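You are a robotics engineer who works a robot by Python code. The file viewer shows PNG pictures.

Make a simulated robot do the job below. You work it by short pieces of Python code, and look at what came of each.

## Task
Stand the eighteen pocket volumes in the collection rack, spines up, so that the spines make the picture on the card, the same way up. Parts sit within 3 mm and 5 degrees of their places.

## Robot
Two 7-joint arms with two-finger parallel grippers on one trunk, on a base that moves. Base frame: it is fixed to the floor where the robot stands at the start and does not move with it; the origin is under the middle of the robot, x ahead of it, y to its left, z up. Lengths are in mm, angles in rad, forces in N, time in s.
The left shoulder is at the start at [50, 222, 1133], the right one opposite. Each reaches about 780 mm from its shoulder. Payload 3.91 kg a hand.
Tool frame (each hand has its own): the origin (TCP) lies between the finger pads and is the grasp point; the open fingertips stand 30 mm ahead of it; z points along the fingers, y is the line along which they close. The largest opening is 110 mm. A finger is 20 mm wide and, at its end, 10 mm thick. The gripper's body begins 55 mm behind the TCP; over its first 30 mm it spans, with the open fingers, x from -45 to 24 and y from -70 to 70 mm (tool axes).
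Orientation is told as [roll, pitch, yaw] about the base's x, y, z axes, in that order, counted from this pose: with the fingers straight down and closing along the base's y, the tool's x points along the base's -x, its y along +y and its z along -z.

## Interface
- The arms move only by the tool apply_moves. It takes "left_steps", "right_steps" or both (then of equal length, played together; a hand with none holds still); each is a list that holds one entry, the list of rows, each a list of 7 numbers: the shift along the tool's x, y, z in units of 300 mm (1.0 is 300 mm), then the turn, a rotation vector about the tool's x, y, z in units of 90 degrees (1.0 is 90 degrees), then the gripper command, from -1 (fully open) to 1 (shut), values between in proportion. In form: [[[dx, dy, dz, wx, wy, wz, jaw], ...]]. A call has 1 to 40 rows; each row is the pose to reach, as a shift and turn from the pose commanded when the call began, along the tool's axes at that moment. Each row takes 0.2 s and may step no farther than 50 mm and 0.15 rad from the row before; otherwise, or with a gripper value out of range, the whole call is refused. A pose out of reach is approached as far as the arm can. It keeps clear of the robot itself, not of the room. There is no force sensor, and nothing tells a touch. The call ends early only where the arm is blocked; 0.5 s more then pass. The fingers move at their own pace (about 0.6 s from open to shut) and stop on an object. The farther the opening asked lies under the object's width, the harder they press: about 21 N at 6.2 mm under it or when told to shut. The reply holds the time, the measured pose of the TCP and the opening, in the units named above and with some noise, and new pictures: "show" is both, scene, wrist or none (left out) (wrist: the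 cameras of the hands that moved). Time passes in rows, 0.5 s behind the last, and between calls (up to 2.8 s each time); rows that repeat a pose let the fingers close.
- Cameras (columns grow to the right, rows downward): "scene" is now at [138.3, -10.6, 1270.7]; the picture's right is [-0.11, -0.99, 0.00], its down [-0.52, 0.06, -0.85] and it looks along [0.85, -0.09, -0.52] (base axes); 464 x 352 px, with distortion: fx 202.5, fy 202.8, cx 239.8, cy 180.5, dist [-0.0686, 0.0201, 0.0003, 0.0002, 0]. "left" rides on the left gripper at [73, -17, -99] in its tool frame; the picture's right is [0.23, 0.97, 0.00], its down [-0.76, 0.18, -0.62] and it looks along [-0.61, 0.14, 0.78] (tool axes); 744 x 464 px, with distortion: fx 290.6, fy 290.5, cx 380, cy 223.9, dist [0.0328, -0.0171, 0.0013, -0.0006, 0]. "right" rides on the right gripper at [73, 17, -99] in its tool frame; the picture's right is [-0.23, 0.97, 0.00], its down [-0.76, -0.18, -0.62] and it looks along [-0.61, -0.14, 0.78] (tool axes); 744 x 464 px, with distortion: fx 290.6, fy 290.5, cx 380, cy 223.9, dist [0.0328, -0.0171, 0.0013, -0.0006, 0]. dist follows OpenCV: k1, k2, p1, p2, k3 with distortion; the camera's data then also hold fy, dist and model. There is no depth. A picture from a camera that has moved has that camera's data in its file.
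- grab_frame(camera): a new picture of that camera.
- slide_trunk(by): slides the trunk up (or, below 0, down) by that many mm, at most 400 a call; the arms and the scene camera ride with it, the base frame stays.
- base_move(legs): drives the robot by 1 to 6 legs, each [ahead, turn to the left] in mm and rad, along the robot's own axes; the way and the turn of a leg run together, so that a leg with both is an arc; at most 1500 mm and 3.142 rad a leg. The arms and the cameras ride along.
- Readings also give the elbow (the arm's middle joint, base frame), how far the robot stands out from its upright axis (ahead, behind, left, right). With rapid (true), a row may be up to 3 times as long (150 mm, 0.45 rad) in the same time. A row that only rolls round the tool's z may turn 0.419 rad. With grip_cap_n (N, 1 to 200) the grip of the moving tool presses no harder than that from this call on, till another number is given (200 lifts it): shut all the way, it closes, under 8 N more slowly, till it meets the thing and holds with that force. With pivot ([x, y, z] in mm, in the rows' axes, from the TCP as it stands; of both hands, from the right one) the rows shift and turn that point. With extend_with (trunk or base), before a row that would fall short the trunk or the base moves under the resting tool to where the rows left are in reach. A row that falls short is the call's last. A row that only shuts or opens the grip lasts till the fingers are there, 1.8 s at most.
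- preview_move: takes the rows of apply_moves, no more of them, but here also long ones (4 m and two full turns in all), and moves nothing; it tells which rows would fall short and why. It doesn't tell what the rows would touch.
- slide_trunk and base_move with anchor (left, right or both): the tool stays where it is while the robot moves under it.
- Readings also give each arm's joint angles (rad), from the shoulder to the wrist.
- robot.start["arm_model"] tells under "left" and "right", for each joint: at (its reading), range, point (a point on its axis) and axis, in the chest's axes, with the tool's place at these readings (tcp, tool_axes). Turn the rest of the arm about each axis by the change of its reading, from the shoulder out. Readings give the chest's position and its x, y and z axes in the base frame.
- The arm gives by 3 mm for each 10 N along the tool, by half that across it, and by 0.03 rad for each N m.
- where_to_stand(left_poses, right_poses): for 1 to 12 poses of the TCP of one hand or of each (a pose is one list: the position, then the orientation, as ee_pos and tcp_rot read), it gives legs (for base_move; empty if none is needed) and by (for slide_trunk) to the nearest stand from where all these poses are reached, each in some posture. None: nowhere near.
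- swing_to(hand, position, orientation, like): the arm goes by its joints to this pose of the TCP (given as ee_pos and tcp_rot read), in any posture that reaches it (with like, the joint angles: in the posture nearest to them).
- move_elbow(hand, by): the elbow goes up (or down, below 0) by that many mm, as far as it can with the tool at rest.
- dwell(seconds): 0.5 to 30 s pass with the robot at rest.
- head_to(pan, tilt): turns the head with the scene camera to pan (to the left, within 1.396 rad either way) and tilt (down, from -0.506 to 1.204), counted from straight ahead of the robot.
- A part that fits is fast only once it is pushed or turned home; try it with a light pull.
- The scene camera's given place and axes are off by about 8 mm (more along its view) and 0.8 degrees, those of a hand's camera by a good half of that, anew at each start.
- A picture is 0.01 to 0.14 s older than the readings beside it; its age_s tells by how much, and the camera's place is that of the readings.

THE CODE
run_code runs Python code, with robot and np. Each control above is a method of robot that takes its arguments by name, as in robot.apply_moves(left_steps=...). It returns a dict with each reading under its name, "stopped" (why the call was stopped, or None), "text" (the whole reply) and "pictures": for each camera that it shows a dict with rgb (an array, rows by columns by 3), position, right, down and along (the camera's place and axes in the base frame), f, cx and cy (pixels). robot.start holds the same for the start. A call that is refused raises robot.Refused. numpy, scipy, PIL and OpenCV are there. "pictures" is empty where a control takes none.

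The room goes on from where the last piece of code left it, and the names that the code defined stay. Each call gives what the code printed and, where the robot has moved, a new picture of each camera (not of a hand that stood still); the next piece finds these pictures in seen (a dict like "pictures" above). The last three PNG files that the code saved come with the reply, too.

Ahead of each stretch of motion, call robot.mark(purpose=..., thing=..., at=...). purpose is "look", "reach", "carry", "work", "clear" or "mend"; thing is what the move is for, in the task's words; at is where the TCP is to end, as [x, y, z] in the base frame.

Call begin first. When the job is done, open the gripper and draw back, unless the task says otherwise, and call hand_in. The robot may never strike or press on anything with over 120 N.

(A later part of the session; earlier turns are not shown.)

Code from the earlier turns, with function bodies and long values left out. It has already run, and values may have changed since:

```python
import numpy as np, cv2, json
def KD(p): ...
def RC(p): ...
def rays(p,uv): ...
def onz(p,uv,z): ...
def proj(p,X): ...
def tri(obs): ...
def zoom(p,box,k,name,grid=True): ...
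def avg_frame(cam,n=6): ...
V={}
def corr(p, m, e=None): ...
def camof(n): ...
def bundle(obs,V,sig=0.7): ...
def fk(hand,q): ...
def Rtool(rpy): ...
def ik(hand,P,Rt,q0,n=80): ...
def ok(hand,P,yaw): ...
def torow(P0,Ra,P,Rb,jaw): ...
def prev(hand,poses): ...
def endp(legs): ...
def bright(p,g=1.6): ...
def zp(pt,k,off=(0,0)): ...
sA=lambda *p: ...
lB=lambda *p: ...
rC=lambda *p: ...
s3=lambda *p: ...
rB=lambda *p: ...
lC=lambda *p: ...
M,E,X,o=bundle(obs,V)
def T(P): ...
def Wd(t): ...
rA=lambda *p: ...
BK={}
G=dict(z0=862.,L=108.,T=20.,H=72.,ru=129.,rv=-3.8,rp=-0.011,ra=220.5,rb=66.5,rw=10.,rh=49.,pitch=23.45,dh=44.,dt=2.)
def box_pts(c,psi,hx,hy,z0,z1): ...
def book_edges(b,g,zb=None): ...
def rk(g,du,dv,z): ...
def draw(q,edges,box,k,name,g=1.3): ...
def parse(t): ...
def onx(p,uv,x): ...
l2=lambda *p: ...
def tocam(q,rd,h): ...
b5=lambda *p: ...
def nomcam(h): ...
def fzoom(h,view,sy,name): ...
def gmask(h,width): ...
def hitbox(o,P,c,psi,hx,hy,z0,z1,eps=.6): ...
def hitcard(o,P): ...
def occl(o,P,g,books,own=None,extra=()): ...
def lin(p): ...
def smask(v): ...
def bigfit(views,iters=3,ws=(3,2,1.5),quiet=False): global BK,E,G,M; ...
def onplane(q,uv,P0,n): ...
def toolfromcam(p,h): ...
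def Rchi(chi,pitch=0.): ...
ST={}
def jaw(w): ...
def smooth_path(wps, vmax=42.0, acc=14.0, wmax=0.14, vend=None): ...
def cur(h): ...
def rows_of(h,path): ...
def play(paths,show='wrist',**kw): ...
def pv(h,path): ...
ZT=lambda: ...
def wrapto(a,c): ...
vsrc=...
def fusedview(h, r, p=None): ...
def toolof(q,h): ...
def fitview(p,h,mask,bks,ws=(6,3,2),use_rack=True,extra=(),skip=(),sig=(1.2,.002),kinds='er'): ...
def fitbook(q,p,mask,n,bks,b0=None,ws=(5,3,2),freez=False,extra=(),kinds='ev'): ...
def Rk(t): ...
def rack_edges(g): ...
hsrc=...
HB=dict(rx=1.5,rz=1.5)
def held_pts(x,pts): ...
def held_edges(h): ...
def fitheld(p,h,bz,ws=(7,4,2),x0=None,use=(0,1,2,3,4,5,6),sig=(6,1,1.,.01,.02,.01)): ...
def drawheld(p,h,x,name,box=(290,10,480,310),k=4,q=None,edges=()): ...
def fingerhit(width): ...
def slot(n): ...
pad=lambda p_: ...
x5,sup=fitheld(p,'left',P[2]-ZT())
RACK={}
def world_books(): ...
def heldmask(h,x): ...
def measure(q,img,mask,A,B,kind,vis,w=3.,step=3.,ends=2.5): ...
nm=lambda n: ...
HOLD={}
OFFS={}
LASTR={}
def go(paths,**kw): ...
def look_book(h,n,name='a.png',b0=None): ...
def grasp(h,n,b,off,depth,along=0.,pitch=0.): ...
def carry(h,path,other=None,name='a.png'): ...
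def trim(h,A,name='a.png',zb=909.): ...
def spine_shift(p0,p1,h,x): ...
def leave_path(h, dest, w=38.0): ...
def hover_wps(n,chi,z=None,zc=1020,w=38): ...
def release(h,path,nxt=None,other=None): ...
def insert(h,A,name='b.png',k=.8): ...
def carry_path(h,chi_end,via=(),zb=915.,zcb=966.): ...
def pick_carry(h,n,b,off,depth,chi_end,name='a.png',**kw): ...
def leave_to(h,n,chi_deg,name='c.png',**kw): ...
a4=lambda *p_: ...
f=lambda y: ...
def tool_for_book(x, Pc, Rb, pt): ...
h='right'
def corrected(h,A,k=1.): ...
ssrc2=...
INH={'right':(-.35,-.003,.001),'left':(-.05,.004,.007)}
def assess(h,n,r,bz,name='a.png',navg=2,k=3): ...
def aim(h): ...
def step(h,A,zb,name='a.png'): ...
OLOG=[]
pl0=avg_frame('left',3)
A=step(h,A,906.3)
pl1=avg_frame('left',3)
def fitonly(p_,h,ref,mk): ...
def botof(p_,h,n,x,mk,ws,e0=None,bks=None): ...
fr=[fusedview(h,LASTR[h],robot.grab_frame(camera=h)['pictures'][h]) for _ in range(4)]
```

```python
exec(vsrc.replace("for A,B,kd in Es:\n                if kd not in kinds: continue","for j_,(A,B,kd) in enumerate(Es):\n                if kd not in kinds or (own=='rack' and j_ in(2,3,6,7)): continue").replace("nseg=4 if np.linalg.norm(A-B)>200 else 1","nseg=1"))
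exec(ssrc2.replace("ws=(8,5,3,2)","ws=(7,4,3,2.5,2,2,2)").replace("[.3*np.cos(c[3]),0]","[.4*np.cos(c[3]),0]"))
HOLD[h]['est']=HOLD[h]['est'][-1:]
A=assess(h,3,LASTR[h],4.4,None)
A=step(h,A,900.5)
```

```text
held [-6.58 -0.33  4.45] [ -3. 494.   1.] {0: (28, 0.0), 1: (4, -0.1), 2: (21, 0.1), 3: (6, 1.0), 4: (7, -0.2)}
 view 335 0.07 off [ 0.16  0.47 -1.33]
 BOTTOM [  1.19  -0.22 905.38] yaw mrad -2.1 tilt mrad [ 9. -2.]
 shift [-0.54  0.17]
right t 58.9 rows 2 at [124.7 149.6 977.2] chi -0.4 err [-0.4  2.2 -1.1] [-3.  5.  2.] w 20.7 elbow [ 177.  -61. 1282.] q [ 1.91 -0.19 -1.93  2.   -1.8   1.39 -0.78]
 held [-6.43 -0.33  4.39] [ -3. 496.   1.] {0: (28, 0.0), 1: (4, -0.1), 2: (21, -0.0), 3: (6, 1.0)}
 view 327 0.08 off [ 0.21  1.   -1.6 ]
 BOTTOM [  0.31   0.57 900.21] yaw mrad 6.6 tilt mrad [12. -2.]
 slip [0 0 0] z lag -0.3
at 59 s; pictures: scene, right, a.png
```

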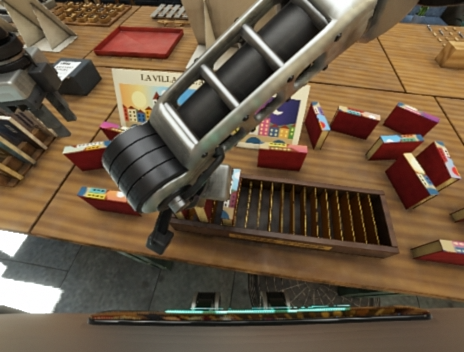

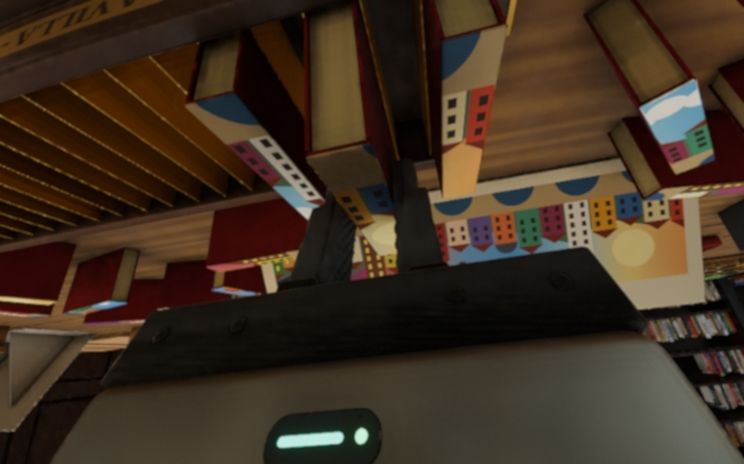

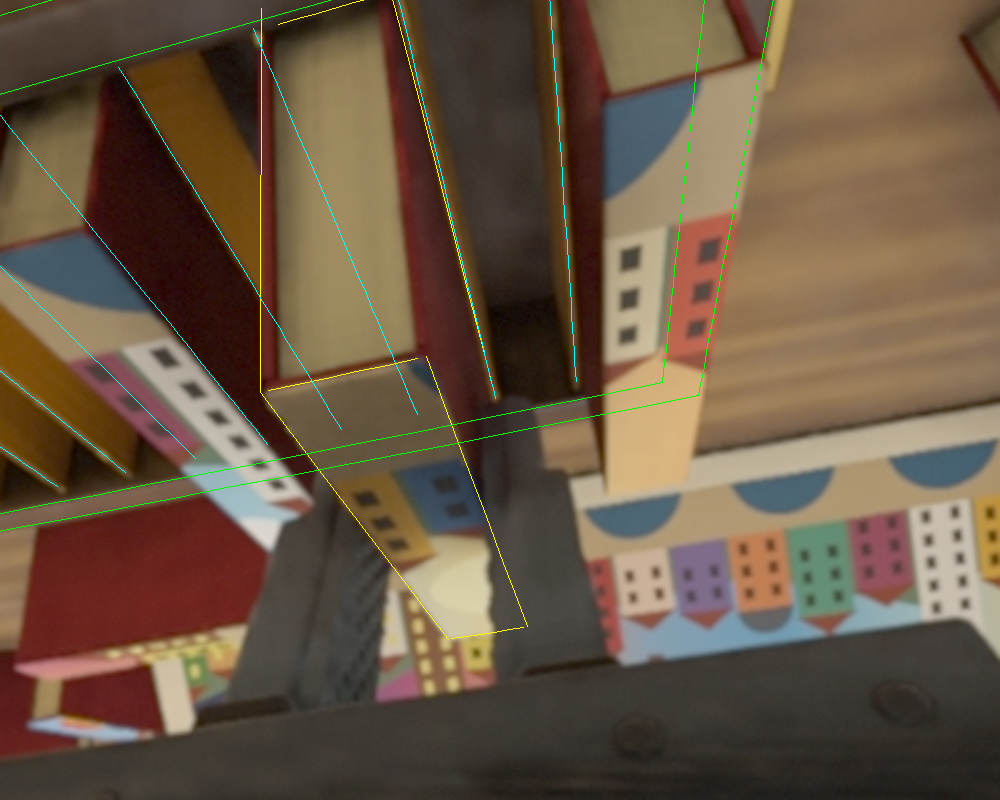

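```python
fin=r'''
def seat_path(h,A,wopen=32.,k=.5):
    n=HOLD[h]['n']; c0=np.array(cur(h)); c=c0.copy(); c[:2]+=(corrected(h,A)-c0)[:2]*k
    zend=A['P'][2]-(A['bot'][2]-G['zf']-.6)
    if (n-1 in RACK) or (n+1 in RACK): zend=max(zend,G['zf']+G['H']+31.2)
    c[2]-=A['P'][2]-zend; o=c.copy(); o[5]=wopen
    return np.r_[smooth_path([list(c0)+[0],[*c,0]],vmax=12,acc=8),[c],[o]]
def seat(h,A,wopen=32.):
    n=HOLD[h]['n']; r=go({h:seat_path(h,A,wopen)}); RACK[n]=np.r_[slot(n),G['rp']]; del HOLD[h]; return r
def rise_path(h,dest):
    c=cur(h); zc=max(c[2]+45,1010)
    return smooth_path([c+[0],[c[0],c[1],zc,c[3],c[4],c[5],20]]+[list(d) for d in dest])
def seated(h,n,name=None):
    r=LASTR[h]; p=fusedview(h,r); mk=gmask(h,float(r[h+'_gripper_width'])); bks=world_books()
    e,cnt,med=fitview(p,h,mk,bks,skip=tuple(bks),ws=(6,4,3,2,2)); q=corr(p,M[h],e)
    o=fitbook(q,p,mk,n,bks,ws=(6,4,2),freez=True,kinds='e')
    d=Rk([*o[0][:2],o[1]+G['H']])-[0,(9.5-n)*G['pitch'],0]; print(' seated',n,d,round((o[0][2]-G['rp'])*1000),o[2],cnt,round(med,2))
    if name: draw(q,book_edges(RACK[n],G,G['zf'])[:4],(200,0,600,320),2,name,1.6)
    return np.abs(d[:2]).max()<2.5 and abs(d[2]-G['zf']-G['H'])<3
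def move_to(h,n,chi_deg,name='c.png',**kw):
    path=rise_path(h,hover_wps(n,np.radians(chi_deg),**kw)); t=pv(h,path); print(len(path),t); assert t.startswith('every')
    robot.mark(purpose='reach',thing=nm(n),at=list(Wd([*BK[n][:2],ZT()+15])))
    go({h:path}); return look_book(h,n,name)
'''
exec(fin)
r=seat(h,A,28.); s_ok=seated(h,3,'a.png'); print(s_ok)
if s_ok: b,off,good=move_to('right',17,-76); print(good)
```

```text
right t 60.5 rows 6 at [124.7 149.3 944.6] chi -0.4 err [-0.3 -1.   0.3] [ 1. -3. -3.] w 27.7 elbow [ 173.  -49. 1263.] q [ 1.85 -0.22 -2.01  1.99 -1.88  1.36 -0.72]
 seated 3 [  0.47   0.25 942.08] 3 {0: (7, 0.03), 1: (14, -0.05), 2: (32, 0.01), 3: (7, -0.36)} 263 0.11
True
22 right hand would fall short: row 11, 12, 13, 14, 15 (row 11: joint 4 at its end (1 is at the shoulder); short by 42.0 mm and 0.087 rad; another posture of the arm reaches the last pose; with extend_with the robot looks for a place from which the rows are in reach)
Traceback (most recent call last):
  File "code59", line 28, in <module>
    if s_ok: b,off,good=move_to('right',17,-76); print(good)
                        ~~~~~~~^^^^^^^^^^^^^^^^
AssertionError
at 61 s; pictures: scene, right, a.png
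```

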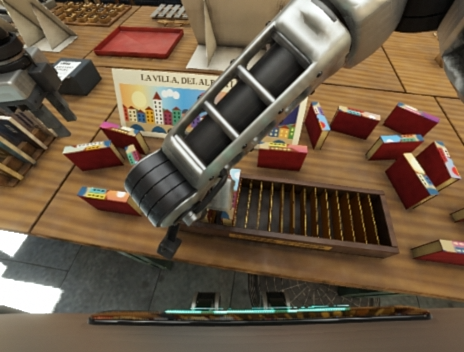

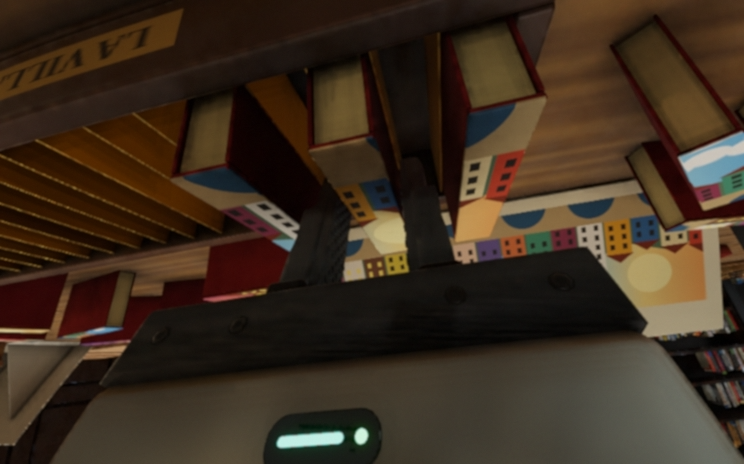

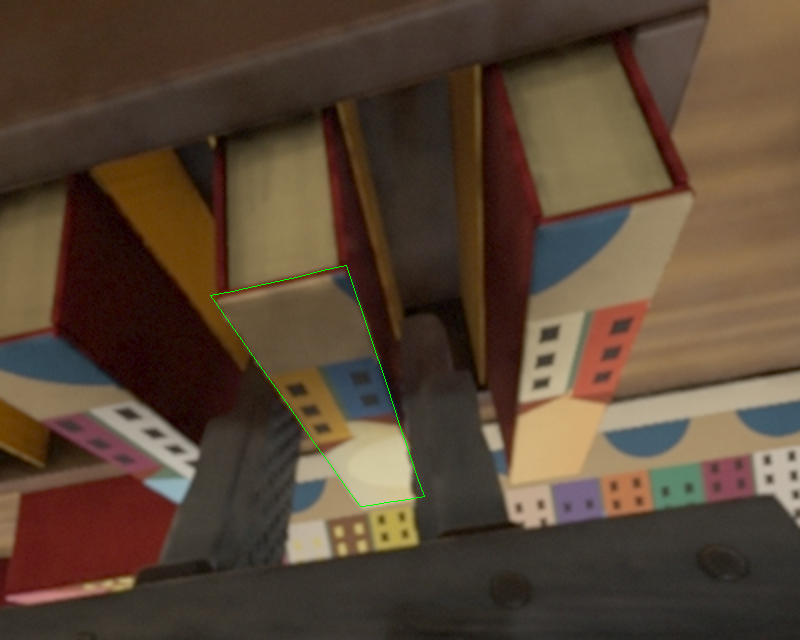

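```python
b,off,good=move_to('right',13,-89); print(good)
```

```text
18 every row is in reach
right t 64.5 rows 18 at [266.3   2.9 988.4] chi -89.1 err [ 0.4 -1.4 -0.8] [-0. -2.  1.] w 38.0 elbow [ 190. -268. 1247.] q [ 1.79  0.53 -1.9   1.81 -1.44  1.31 -0.22]
 book 13 moved by [-0.03  0.15] -0.06 {0: (12, 0.01), 1: (24, -0.16), 2: (18, 0.03), 3: (39, -0.03)} view [0.84 0.21 0.83] 345 0.15 off [ 1.05 -0.32 -0.68]
True
at 65 s; pictures: scene, right, c.png
```

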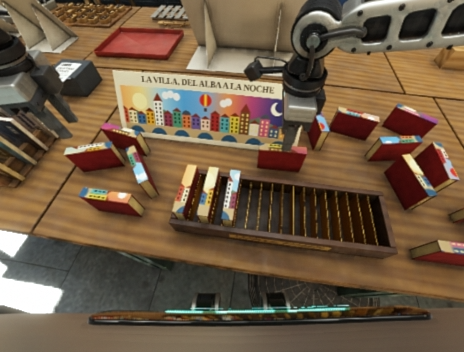

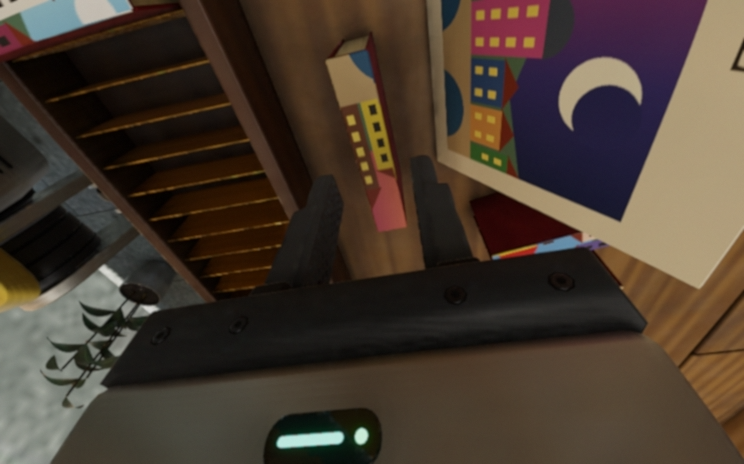

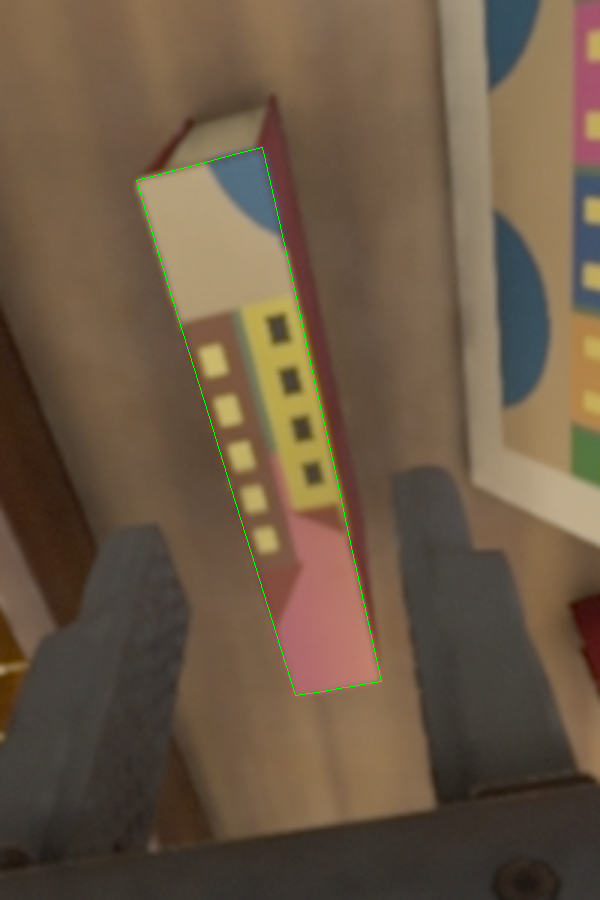

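```python
def keepview(h,name):
    r=LASTR[h]; p=fusedview(h,r,avg_frame(h,3)); mk=gmask(h,float(r[h+'_gripper_width'])); e,cnt,med=fitview(p,h,mk,world_books(),skip=tuple(RACK),ws=(5,3,2,2))
    KV[name]=corr(p,M[h],e); return KV[name]
KV={}; keepview('right','h13')
esrc=r'''
def aim(h):
    es=np.array(HOLD[h]['est']); w=2.**np.arange(len(es)); c=np.array(cur(h)); a=w@es/w.sum(); c[:2]=a[:2]
    if abs(a[2]-c[3])>.004: c[3]+=(a[2]-c[3])*.7
    return c
def free(B): return np.abs(B['slip']).max()<=1 and B['lag']<1.6
def enter(h,A,name='a.png'):
    if abs(A['bot'][0]-.4*np.cos(ST[h]['chi']))>1.8 or abs(A['bot'][1])>2: A=step(h,A,910.5,name)
    A=step(h,A,906.3,name)
    if not free(A): return A,False
    A=step(h,A,900.7,name)
    return A,free(A)
'''
exec(esrc)
OFFS[('right',0)]=np.array([0.,0.]); 
A=pick_carry('right',13,b,off,18,0.,name='b.png')
A,okk=enter('right',A); print(okk)
```

```text
right t 66.2 rows 6 at [265.3   3.4 946.1] chi -89.2 err [-0.4  0.5  0. ] [-0. -2.  4.] w 20.5 elbow [ 197. -260. 1231.] q [ 1.72  0.5  -1.96  1.79 -1.51  1.23 -0.2 ]
 gripped [-0.51 -0.44 12.45] [-3.  3.  1.] {0: (21, 0.0), 1: (0, 1.6), 2: (24, -0.1), 3: (16, 0.0), 4: (12, 0.0), 5: (24, 0.7), 6: (8, -0.8)}
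21 every row is in reach
right t 70.8 rows 21 at [ 128.2  -84.3 1001.5] chi -0.7 err [ 0.2 -0.3  0.8] [-0. -1. -3.] w 20.5 elbow [ 133. -365. 1236.] q [ 1.8   0.93 -1.83  2.47 -1.55  1.42 -1.47]
 held [-0.06 -0.41 10.92] [-3.  1.  0.] {0: (23, 0.0), 2: (26, -0.6), 3: (15, 0.1), 4: (12, -0.0)}
 view 397 0.07 off [-0.33 -0.13  0.05]
 BOTTOM [ -0.66  -0.2  916.13] yaw mrad -4.5 tilt mrad [-1. -4.]
 shift [1.06 0.19]
right t 71.7 rows 3 at [129.2 -84.1 991.7] chi -0.5 err [ 0.7 -0.8  0.2] [ 1. -2.  0.] w 20.5 elbow [ 133. -367. 1233.] q [ 1.77  0.92 -1.85  2.46 -1.59  1.4  -1.48]
 held [-0.16 -0.41 11.67] [-3. -0.  1.] {0: (23, -0.1), 1: (0, 2.3), 2: (25, -0.1), 3: (16, -0.1), 4: (12, 0.0)}
 view 419 0.07 off [-0.13 -0.43  0.04]
 BOTTOM [  0.79  -0.29 905.54] yaw mrad 3.3 tilt mrad [-2. -4.]
 slip [0 0 0] z lag -0.0
 shift [-0.26  0.2 ]
right t 72.4 rows 2 at [129.  -83.9 986.9] chi -0.5 err [-0.4  0.2 -1.6] [ 1. -2.  0.] w 20.5 elbow [ 136. -367. 1229.] q [ 1.75  0.92 -1.86  2.46 -1.61  1.4  -1.47]
 held [-0.19 -0.4  11.8 ] [-3.  1.  1.] {0: (23, -0.0), 1: (0, 2.1), 2: (26, -0.0), 3: (16, -0.1), 4: (10, -0.1)}
 view 432 0.07 off [-1.16 -0.34 -0.62]
 BOTTOM [ -0.55  -0.01 899.91] yaw mrad 3.8 tilt mrad [-1. -4.]
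 slip [0 0 0] z lag -0.7
True
at 72 s; pictures: scene, right, b.png, a.png
```

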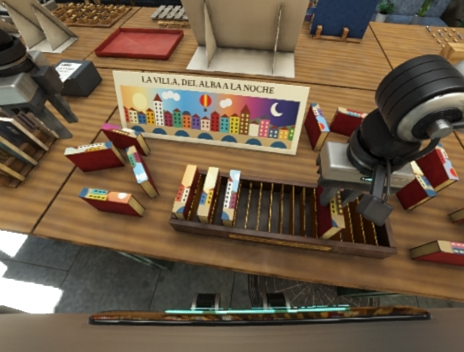

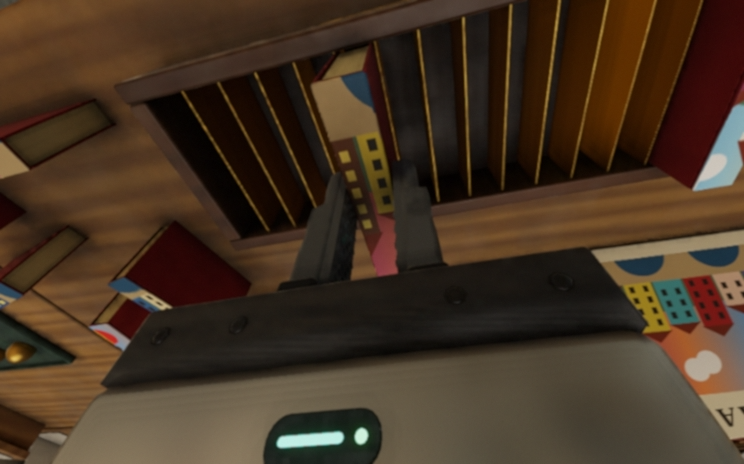

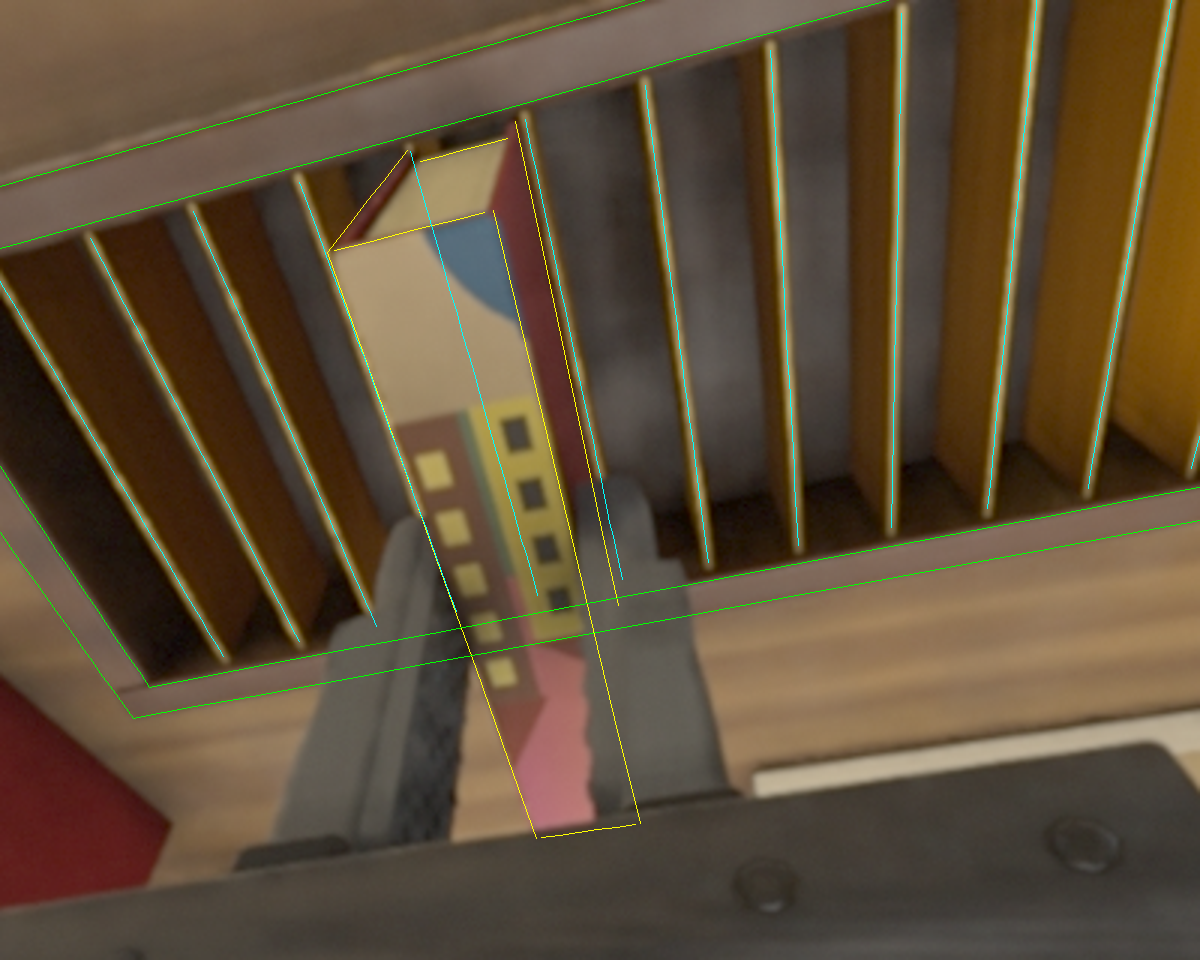

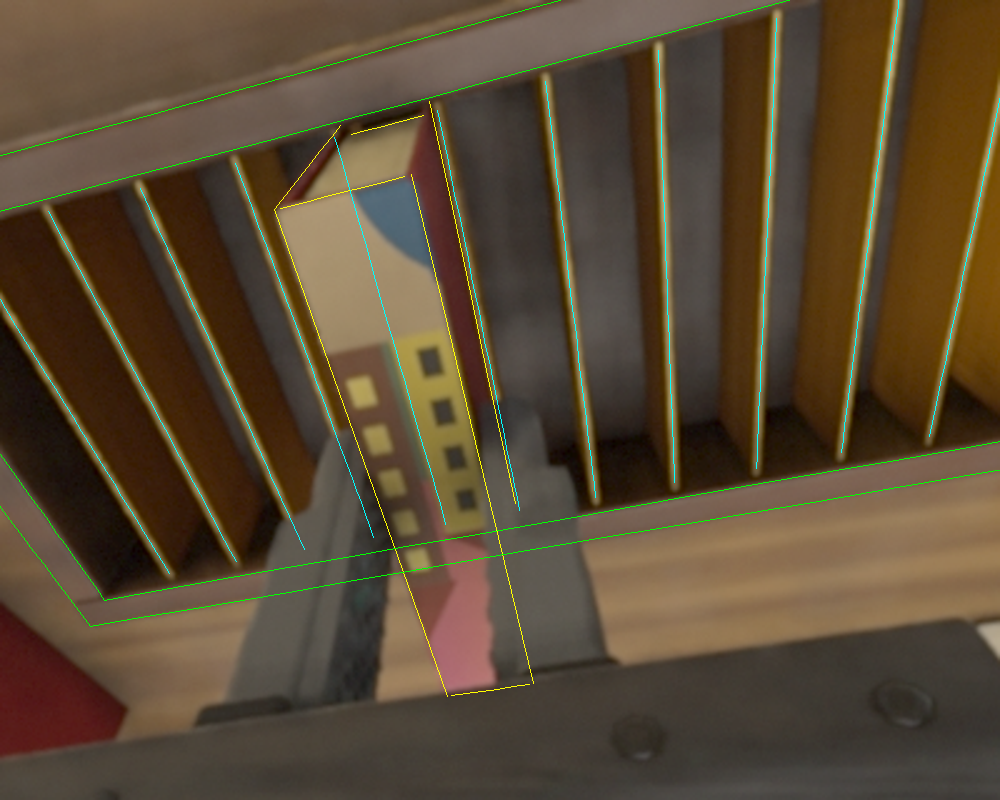

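```python
r=seat('right',A); s_ok=seated('right',13,None); print(s_ok)
if s_ok: b,off,good=move_to('right',11,-103); print(good); keepview('right','h11')
```

```text
right t 73.9 rows 6 at [129.4 -83.9 954.6] chi -0.5 err [-0.4  0.3 -1.2] [ 1. -2.  0.] w 31.6 elbow [ 140. -361. 1216.] q [ 1.7   0.9  -1.94  2.44 -1.74  1.33 -1.45]
 seated 13 [  0.33   0.19 940.09] 7 {1: (20, 0.01), 2: (25, -0.08), 3: (25, 0.02)} 478 0.07
True
19 every row is in reach
right t 78.3 rows 19 at [ 418.4 -201.5  988.4] chi -103.0 err [-1.4 -1.  -1.2] [ 1.  1. -2.] w 37.7 elbow [ 164. -334. 1217.] q [ 1.7   0.77 -1.86  1.2  -1.41  1.42 -0.8 ]
 book 11 moved by [ 0.04 -0.03] -0.02 {0: (12, -0.35), 1: (40, -0.2), 2: (19, -0.08), 3: (40, -0.11)} view [ 1.04 -0.51 -0.72] 224 0.14 off [-0.43 -0.94 -1.49]
True
at 78 s; pictures: scene, right, c.png
```

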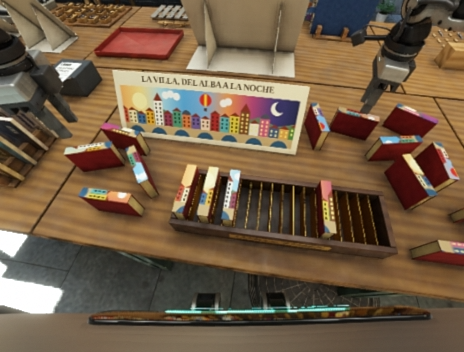

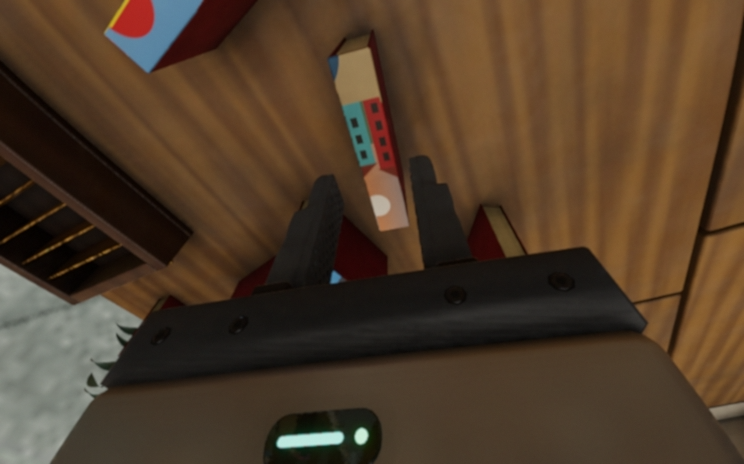

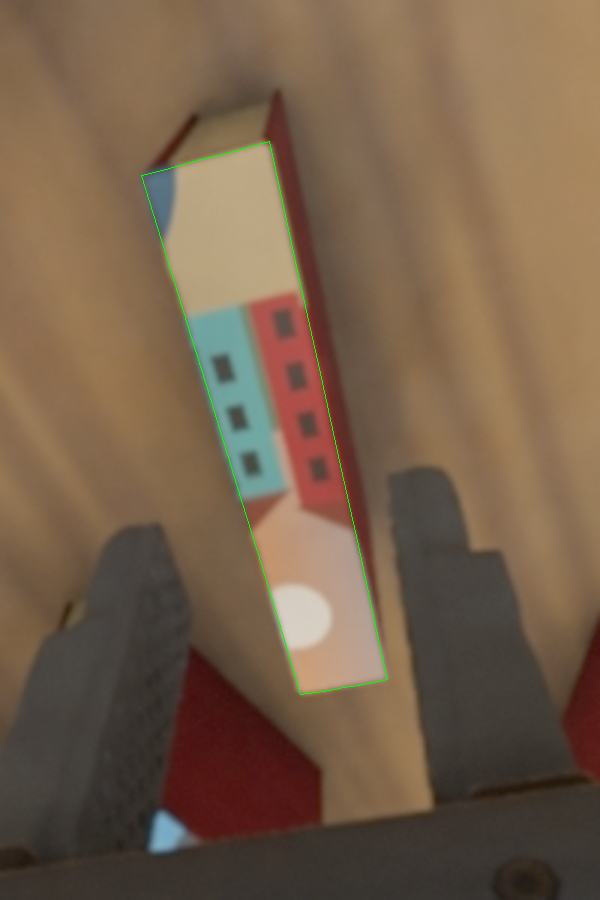

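```python
esrc2=r'''
def aim(h):
    es=np.array(HOLD[h]['est']); w=2.**np.arange(len(es)); c=np.array(cur(h)); a=w@es/w.sum(); last=es[-1]
    if abs(last[0]-c[0])>(.9 if HOLD[h].get('inrim') else .35): c[0]=a[0]
    if abs(last[1]-c[1])>.2: c[1]=a[1]
    if abs(a[2]-c[3])>.0048: c[3]+=(a[2]-c[3])*.6
    return c
def enter(h,A,name='a.png'):
    if abs(A['bot'][0]-.4*np.cos(ST[h]['chi']))>2.0 or abs(A['bot'][1])>2.2: A=step(h,A,910.5,name)
    A=step(h,A,906.6,name)
    if not free(A): return A,False
    HOLD[h]['inrim']=True
    A=step(h,A,900.9,name)
    return A,free(A)
def place(h,n,b,off,depth,chi_end,**kw):
    A=pick_carry(h,n,b,off,depth,chi_end,name=None,**kw)
    return finish(h,n,A)
def finish(h,n,A):
    global AA
    A,okk=enter(h,A); AA=A
    assert okk,'book %d did not enter freely'%n
    seat(h,A); assert seated(h,n,'b.png'),'book %d not seated'%n
'''
exec(esrc2)
OFFS[('right',0)]=np.array([-.7,-.1])
place('right',11,b,off,18,0.)
```

```text
right t 80.0 rows 6 at [ 418.9 -200.5  946.9] chi -103.1 err [ 0.1 -1.3 -0.1] [ 1.  1. -1.] w 20.3 elbow [ 170. -325. 1200.] q [ 1.61  0.75 -1.87  1.17 -1.44  1.34 -0.81]
 gripped [-0.01 -0.33 12.81] [2. 6. 1.] {0: (23, 0.0), 1: (4, 0.4), 2: (30, -0.0), 3: (16, 0.0), 4: (11, -0.5), 5: (25, -0.9), 6: (9, 0.1)}
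23 every row is in reach
right t 85.0 rows 23 at [ 129.9  -37.4 1001.5] chi -0.7 err [ 0.1  1.  -0.5] [-1. -1. -2.] w 20.3 elbow [ 171. -319. 1242.] q [ 1.78  0.72 -1.8   2.38 -1.53  1.4  -1.35]
 held [-0.06 -0.34 12.82] [-3.  6.  1.] {0: (23, 0.0), 1: (4, 0.3), 2: (30, 0.0), 3: (16, 0.0), 4: (12, -0.0)}
 view 371 0.1 off [-0.27  0.13 -1.18]
 BOTTOM [  0.13  -0.01 913.01] yaw mrad -5.1 tilt mrad [ 5. -2.]
 shift [0. 0.]
right t 85.8 rows 2 at [129.9 -37.4 995.1] chi -0.5 err [-0.3 -0.9  0.6] [-1. -2.  2.] w 20.3 elbow [ 170. -316. 1238.] q [ 1.77  0.72 -1.81  2.38 -1.55  1.39 -1.35]
 held [-0.06 -0.34 12.8 ] [-3.  5.  1.] {0: (23, 0.0), 1: (4, 0.5), 2: (31, -0.0), 3: (16, 0.0), 4: (12, -0.0)}
 view 388 0.09 off [-0.59 -0.95 -0.8 ]
 BOTTOM [ -0.03  -1.12 906.99] yaw mrad 3.5 tilt mrad [ 3. -1.]
 slip [0 0 0] z lag 0.4
 shift [0.   0.74]
right t 86.7 rows 2 at [129.9 -36.6 989. ] chi -0.5 err [2.  0.6 2.4] [-4.  4.  5.] w 20.5 elbow [ 170. -318. 1235.] q [ 1.75  0.71 -1.82  2.37 -1.56  1.39 -1.36]
 held [-0.15 -0.38 12.41] [-3. 19.  0.] {0: (23, -0.0), 1: (4, 0.1), 2: (30, 0.1), 3: (16, -0.2), 4: (10, 0.0)}
 view 383 0.08 off [0.39 0.1  1.58]
 BOTTOM [ -0.38   0.23 903.69] yaw mrad 7.3 tilt mrad [21.  4.]
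 slip [1 0 0] z lag 2.4
Traceback (most recent call last):
  File "code63", line 27, in <module>
    place('right',11,b,off,18,0.)
    ~~~~~^^^^^^^^^^^^^^^^^^^^^^^^
AssertionError: book 11 did not enter freely
at 87 s; pictures: scene, right, a.png
```

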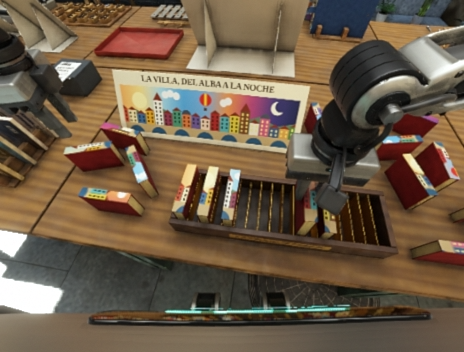

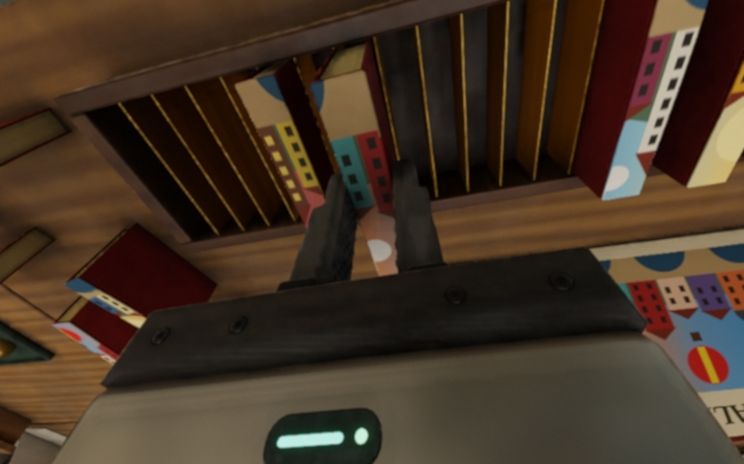

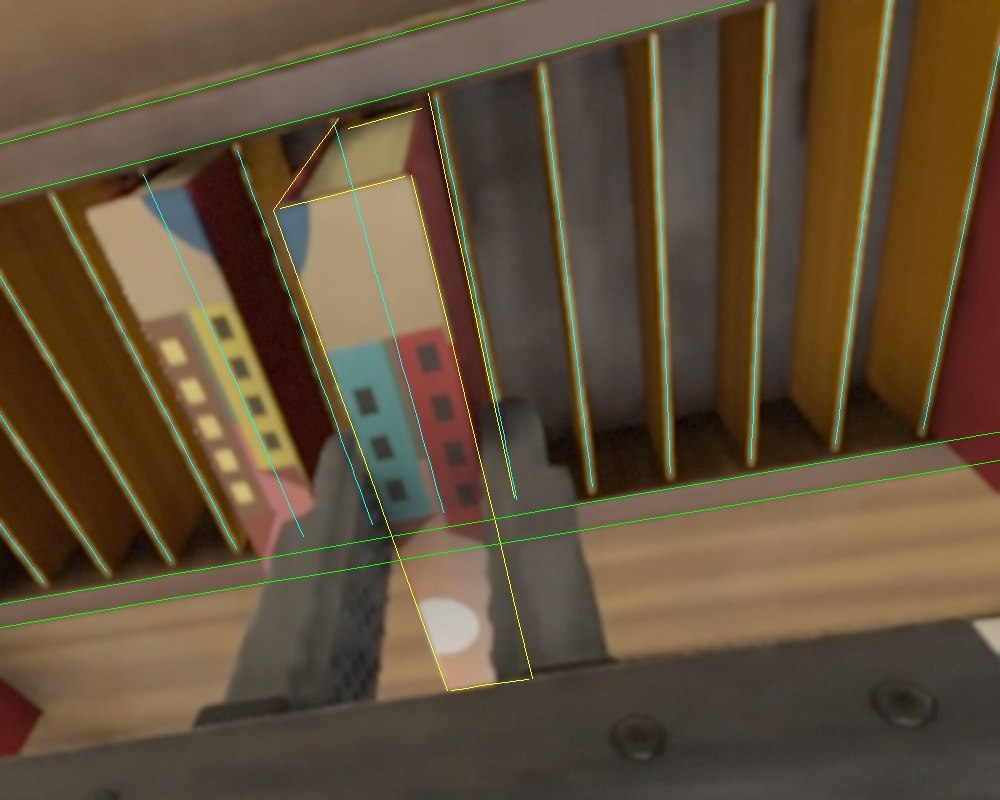

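```python
h='right'; A=AA
x,sup=fitheld(A['p'],h,12.4,x0=A['x'],ws=(3,2)); print(x[:3],x[3:]*1000,sup)
p=fusedview(h,LASTR[h],avg_frame(h,8)); zoom(bright(p,2.0),(305,20,405,110),10,'a.png')
```

```text
[-0.16 -0.35 12.46] [-6.75 18.77 -1.58] {0: (23, -0.0), 1: (4, 0.0), 2: (30, 0.0), 3: (16, -0.1), 4: (12, 0.0), 5: (26, 0.4), 6: (6, -0.3)}
at 87 s; pictures: a.png
```

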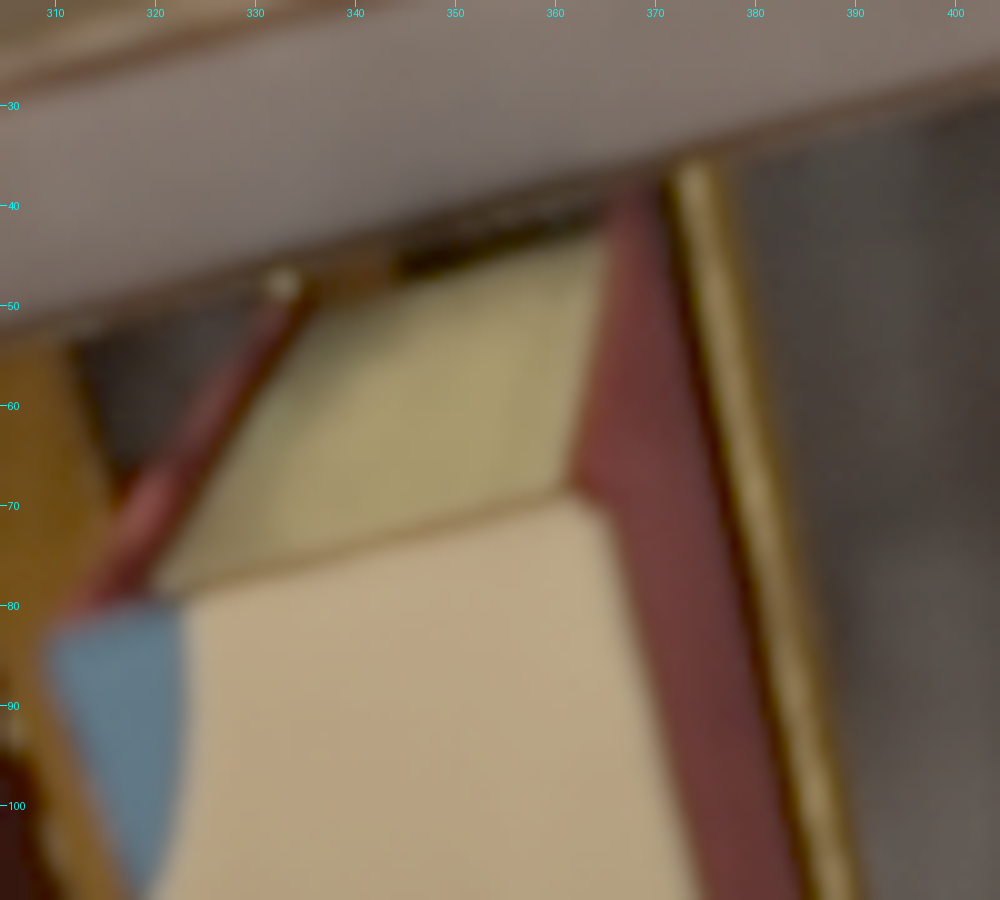

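```python
HB['tc']=1.4
def held_edges(h):
    L,T_,H=G['L']/2,G['T']/2,G['H']; sg=-1 if h=='left' else 1; ti=T_-HB['tc']
    return np.array([[(L,-T_+1,0),(L,T_-1,0)],[(-L,-T_+1,0),(-L,T_-1,0)],[(L,-T_,0),(-L,-T_,0)],[(L,T_,0),(-L,T_,0)],
      [(L-HB['rx'],-T_+2,H-HB['rz']),(L-HB['rx'],T_-2,H-HB['rz'])],[(L,sg*T_,H),(-L,sg*T_,H)],[(L,-sg*T_,0),(L,-sg*T_,H)],
      [(L-HB['rx'],-sg*ti,6),(L-HB['rx'],-sg*ti,H-3)],[(L,sg*ti,8),(L,sg*ti,H-3)]],float)
import inspect
i0=hsrc.index('def fitheld'); i1=hsrc.index('def drawheld')
exec(hsrc[i0:i1].replace("def fitheld(p,h,bz,ws=(7,4,2),x0=None,","def fitheld(p,h,bz,ws=(7,4,2),xp=None,x0=None,").replace("xp=np.array([0,0,bz,0,0,0.]);","xp=np.array([0,0,bz,0,0,0.]) if xp is None else np.array(xp);").replace("WT=[1,1,1,1,1,.5,.5]","WT=[1,1,1,1,1,.5,.5,1,1]").replace("2 if j in(0,1,4) else 4","2 if j in(0,1,4,7,8) else 4").replace("w if j<5 else min(w,2)","w if j<5 else min(w,3)"))
def show_roll(p_,h,x0):
    for tc in(1.0,1.4,1.8):
        HB['tc']=tc; x,sup=fitheld(p_,h,x0[2],x0=x0,ws=(3,2,2),use=(0,1,2,3,4,7,8)); print(tc,x[:3],(x[3:]*1000).round(1),'bottom y',round(x[1]-x[3]*74.5,2),{k:sup.get(k) for k in(2,3,7,8)})
    HB['tc']=1.4
show_roll(A['p'],h,A['x']); show_roll(V['i5_left'],'left',x5)
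c=np.array(cur(h)); robot.mark(purpose='mend',thing=nm(11)+': lift it off the divider',at=list(Wd(c[:3]+[0,0,5.5])))
r=go({h:np.array([c+[0,0,3,0,0,0],c+[0,0,5.5,0,0,0]])})
A=assess(h,11,r,12.4,'a.png'); show_roll(A['p'],h,A['x'])
```

```text
1.0 [-0.18 -0.36 12.61] [ 5.2 18.7 -3. ] bottom y -0.75 {2: (29, 0.1), 3: (16, 0.0), 7: (16, -0.1), 8: (7, 1.2)}
1.4 [-0.16 -0.38 12.56] [ 8.8 19.3 -2.4] bottom y -1.04 {2: (29, 0.2), 3: (16, 0.0), 7: (15, 0.3), 8: (8, 0.1)}
1.8 [-0.16 -0.36 12.49] [ 3.4 19.5 -1.3] bottom y -0.62 {2: (30, 0.1), 3: (16, -0.1), 7: (14, 1.2), 8: (9, -0.2)}
1.0 [ 1.01 -0.07 10.78] [ 6.3 -7.5  7.5] bottom y -0.54 {2: (16, -0.1), 3: (30, 0.2), 7: (15, 0.7), 8: (7, -0.8)}
1.4 [ 1.03 -0.07 10.73] [ 5.8 -7.1  6.5] bottom y -0.5 {2: (16, -0.0), 3: (30, 0.2), 7: (15, 0.1), 8: (7, 0.0)}
1.8 [ 1.05 -0.07 10.68] [ 2.3 -6.6  6.9] bottom y -0.24 {2: (16, -0.0), 3: (30, 0.1), 7: (15, -0.1), 8: (7, 1.2)}
right t 87.4 rows 2 at [129.9 -36.6 994.5] chi -0.5 err [0.4 0.4 0.2] [-3. -0.  4.] w 20.5 elbow [ 169. -317. 1239.] q [ 1.79  0.71 -1.82  2.38 -1.54  1.38 -1.35]
 held [-0.16 -0.37 12.41] [-3. 21.  0.] {0: (23, 0.0), 1: (4, -0.0), 2: (29, 0.2), 3: (16, -0.1), 4: (12, 0.1)}
 view 381 0.09 off [-0.14  0.38 -0.12]
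 BOTTOM [ -0.68   0.94 907.49] yaw mrad 5.6 tilt mrad [19. -1.]
1.0 [-0.18 -0.33 12.51] [ 4.2 20.6 -2.7] bottom y -0.64 {2: (29, 0.1), 3: (16, 0.0), 7: (16, -0.1), 8: (10, 1.0)}
1.4 [-0.16 -0.33 12.45] [ 7.6 21.3 -2.2] bottom y -0.89 {2: (29, 0.2), 3: (16, -0.0), 7: (16, 0.2), 8: (10, -0.0)}
1.8 [-0.14 -0.32 12.35] [ 3.6 21.6 -0.9] bottom y -0.59 {2: (29, 0.1), 3: (16, -0.1), 7: (14, 1.1), 8: (10, -0.4)}
at 87 s; pictures: scene, right, a.png
```

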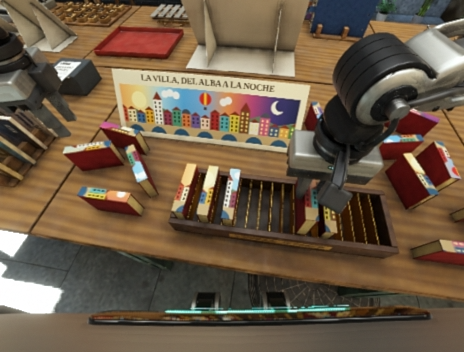

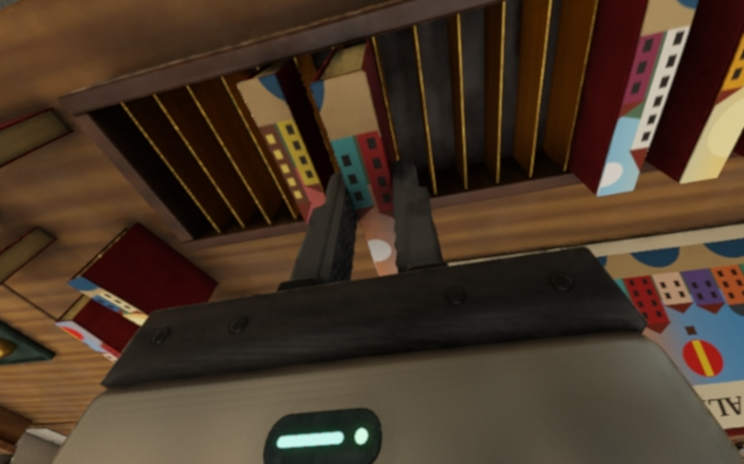

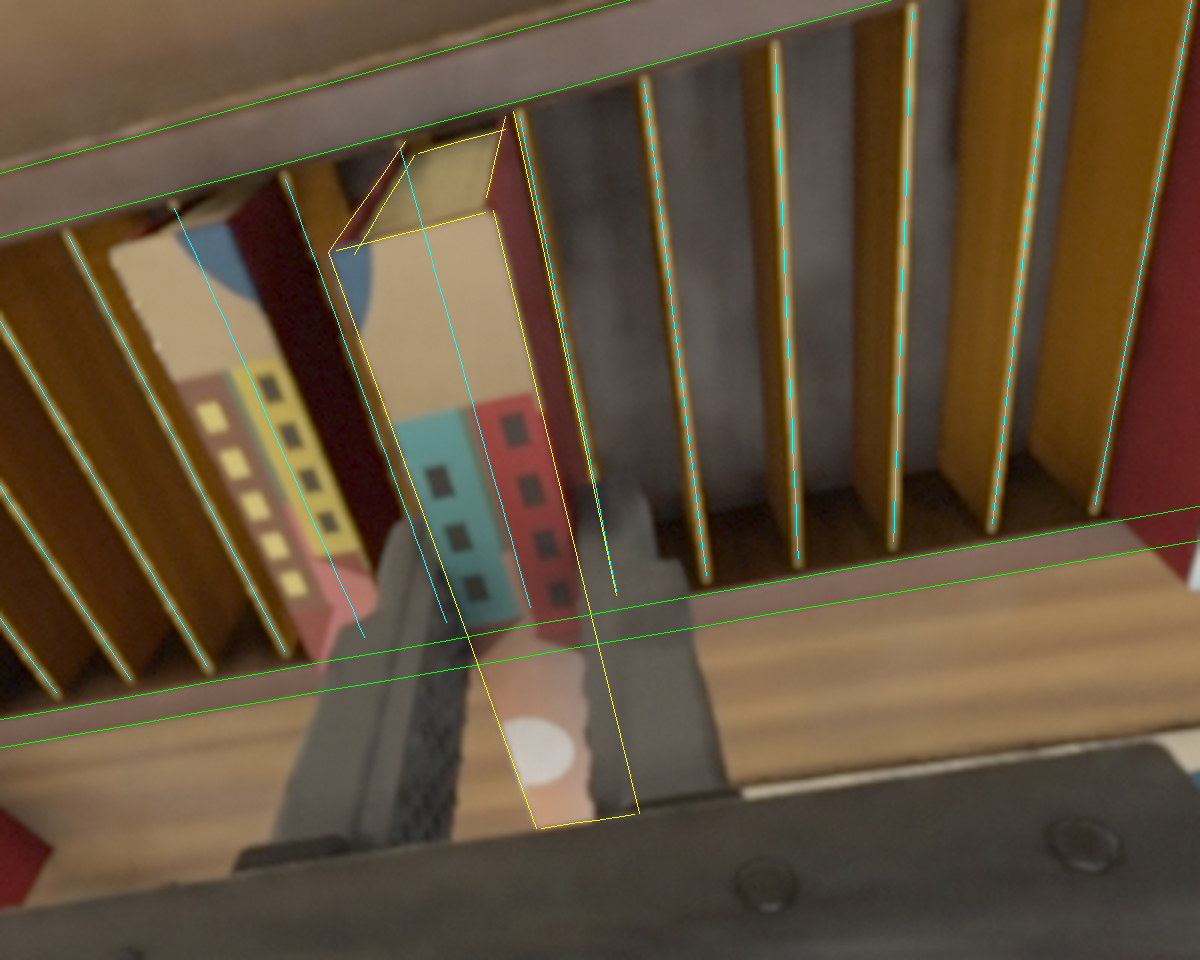

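```python
HB['tc']=1.35
s3src=ssrc2.replace("ws=(8,5,3,2)","ws=(7,4,3,2.5,2,2,2)").replace("[.3*np.cos(c[3]),0]","[.3*np.cos(c[3]),0]").replace("use=(0,1,2,3,4),sig=(6,.15,1.,.001,.02,.002)","use=(0,1,2,3,4,7,8),sig=(6,.2,1.,.006,.02,.003)").replace("'right':(-.35,-.003,.001)","'right':(-.35,.004,0.)").replace("else (5,3,2)","else (4,3,2,2)").replace("ws=(7,4,2) if","ws=(7,4,2,2) if")
s3src=s3src.replace("path=np.array([c-[0,0,D*(i+1)/m,0,0,0] for i in range(m)])","""lat=np.linalg.norm((c-cur(h))[:2])>.1; d1=max(.6,min(D*.5,A['bot'][2]-(906.3 if HOLD[h].get('inrim') else 910.3))) if lat else 0
    m=max(1 if lat else 2,int(np.ceil((D-d1)/3.2))); path=np.array([c-[0,0,z,0,0,0] for z in ([d1] if lat else [])+list(d1+(D-d1)*np.arange(1,m+1)/m)])""")
exec(s3src); exec(esrc2)
HOLD[h]['est']=[]; HOLD[h]['inrim']=False
A=assess(h,11,LASTR[h],12.4,None); HOLD[h]['inrim']=True
robot.mark(purpose='carry',thing=nm(11)+' to slot 11 of the collection rack',at=list(Wd([*slot(11),954])))
A=step(h,A,900.9); print(free(A))
```

```text
held [-0.17 -0.36 12.48] [ 7. 21. -1.] {0: (23, -0.0), 1: (4, -0.1), 2: (29, 0.2), 3: (16, -0.0), 4: (11, -0.1), 7: (16, 0.1), 8: (10, 0.2)}
 view 382 0.08 off [-0.13  0.38 -0.13]
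 BOTTOM [ -0.7    0.17 907.41] yaw mrad 7.1 tilt mrad [19.  9.]
 shift [1. 0.]
right t 88.4 rows 3 at [130.9 -36.6 988. ] chi -0.7 err [0.3 0.3 1.7] [-4. -1. -3.] w 20.5 elbow [ 169. -318. 1236.] q [ 1.77  0.71 -1.84  2.37 -1.56  1.37 -1.34]
 held [-0.16 -0.37 12.38] [ 7. 21. -1.] {0: (23, -0.0), 1: (4, 0.0), 2: (30, 0.1), 3: (16, -0.1), 4: (11, -0.1), 7: (16, 0.1), 8: (9, 0.2)}
 view 385 0.11 off [-0.71  0.14  0.01]
 BOTTOM [ -0.29  -0.06 901.13] yaw mrad -2.4 tilt mrad [19.  9.]
 slip [0 0 0] z lag 0.1
True
at 88 s; pictures: scene, right, a.png
```

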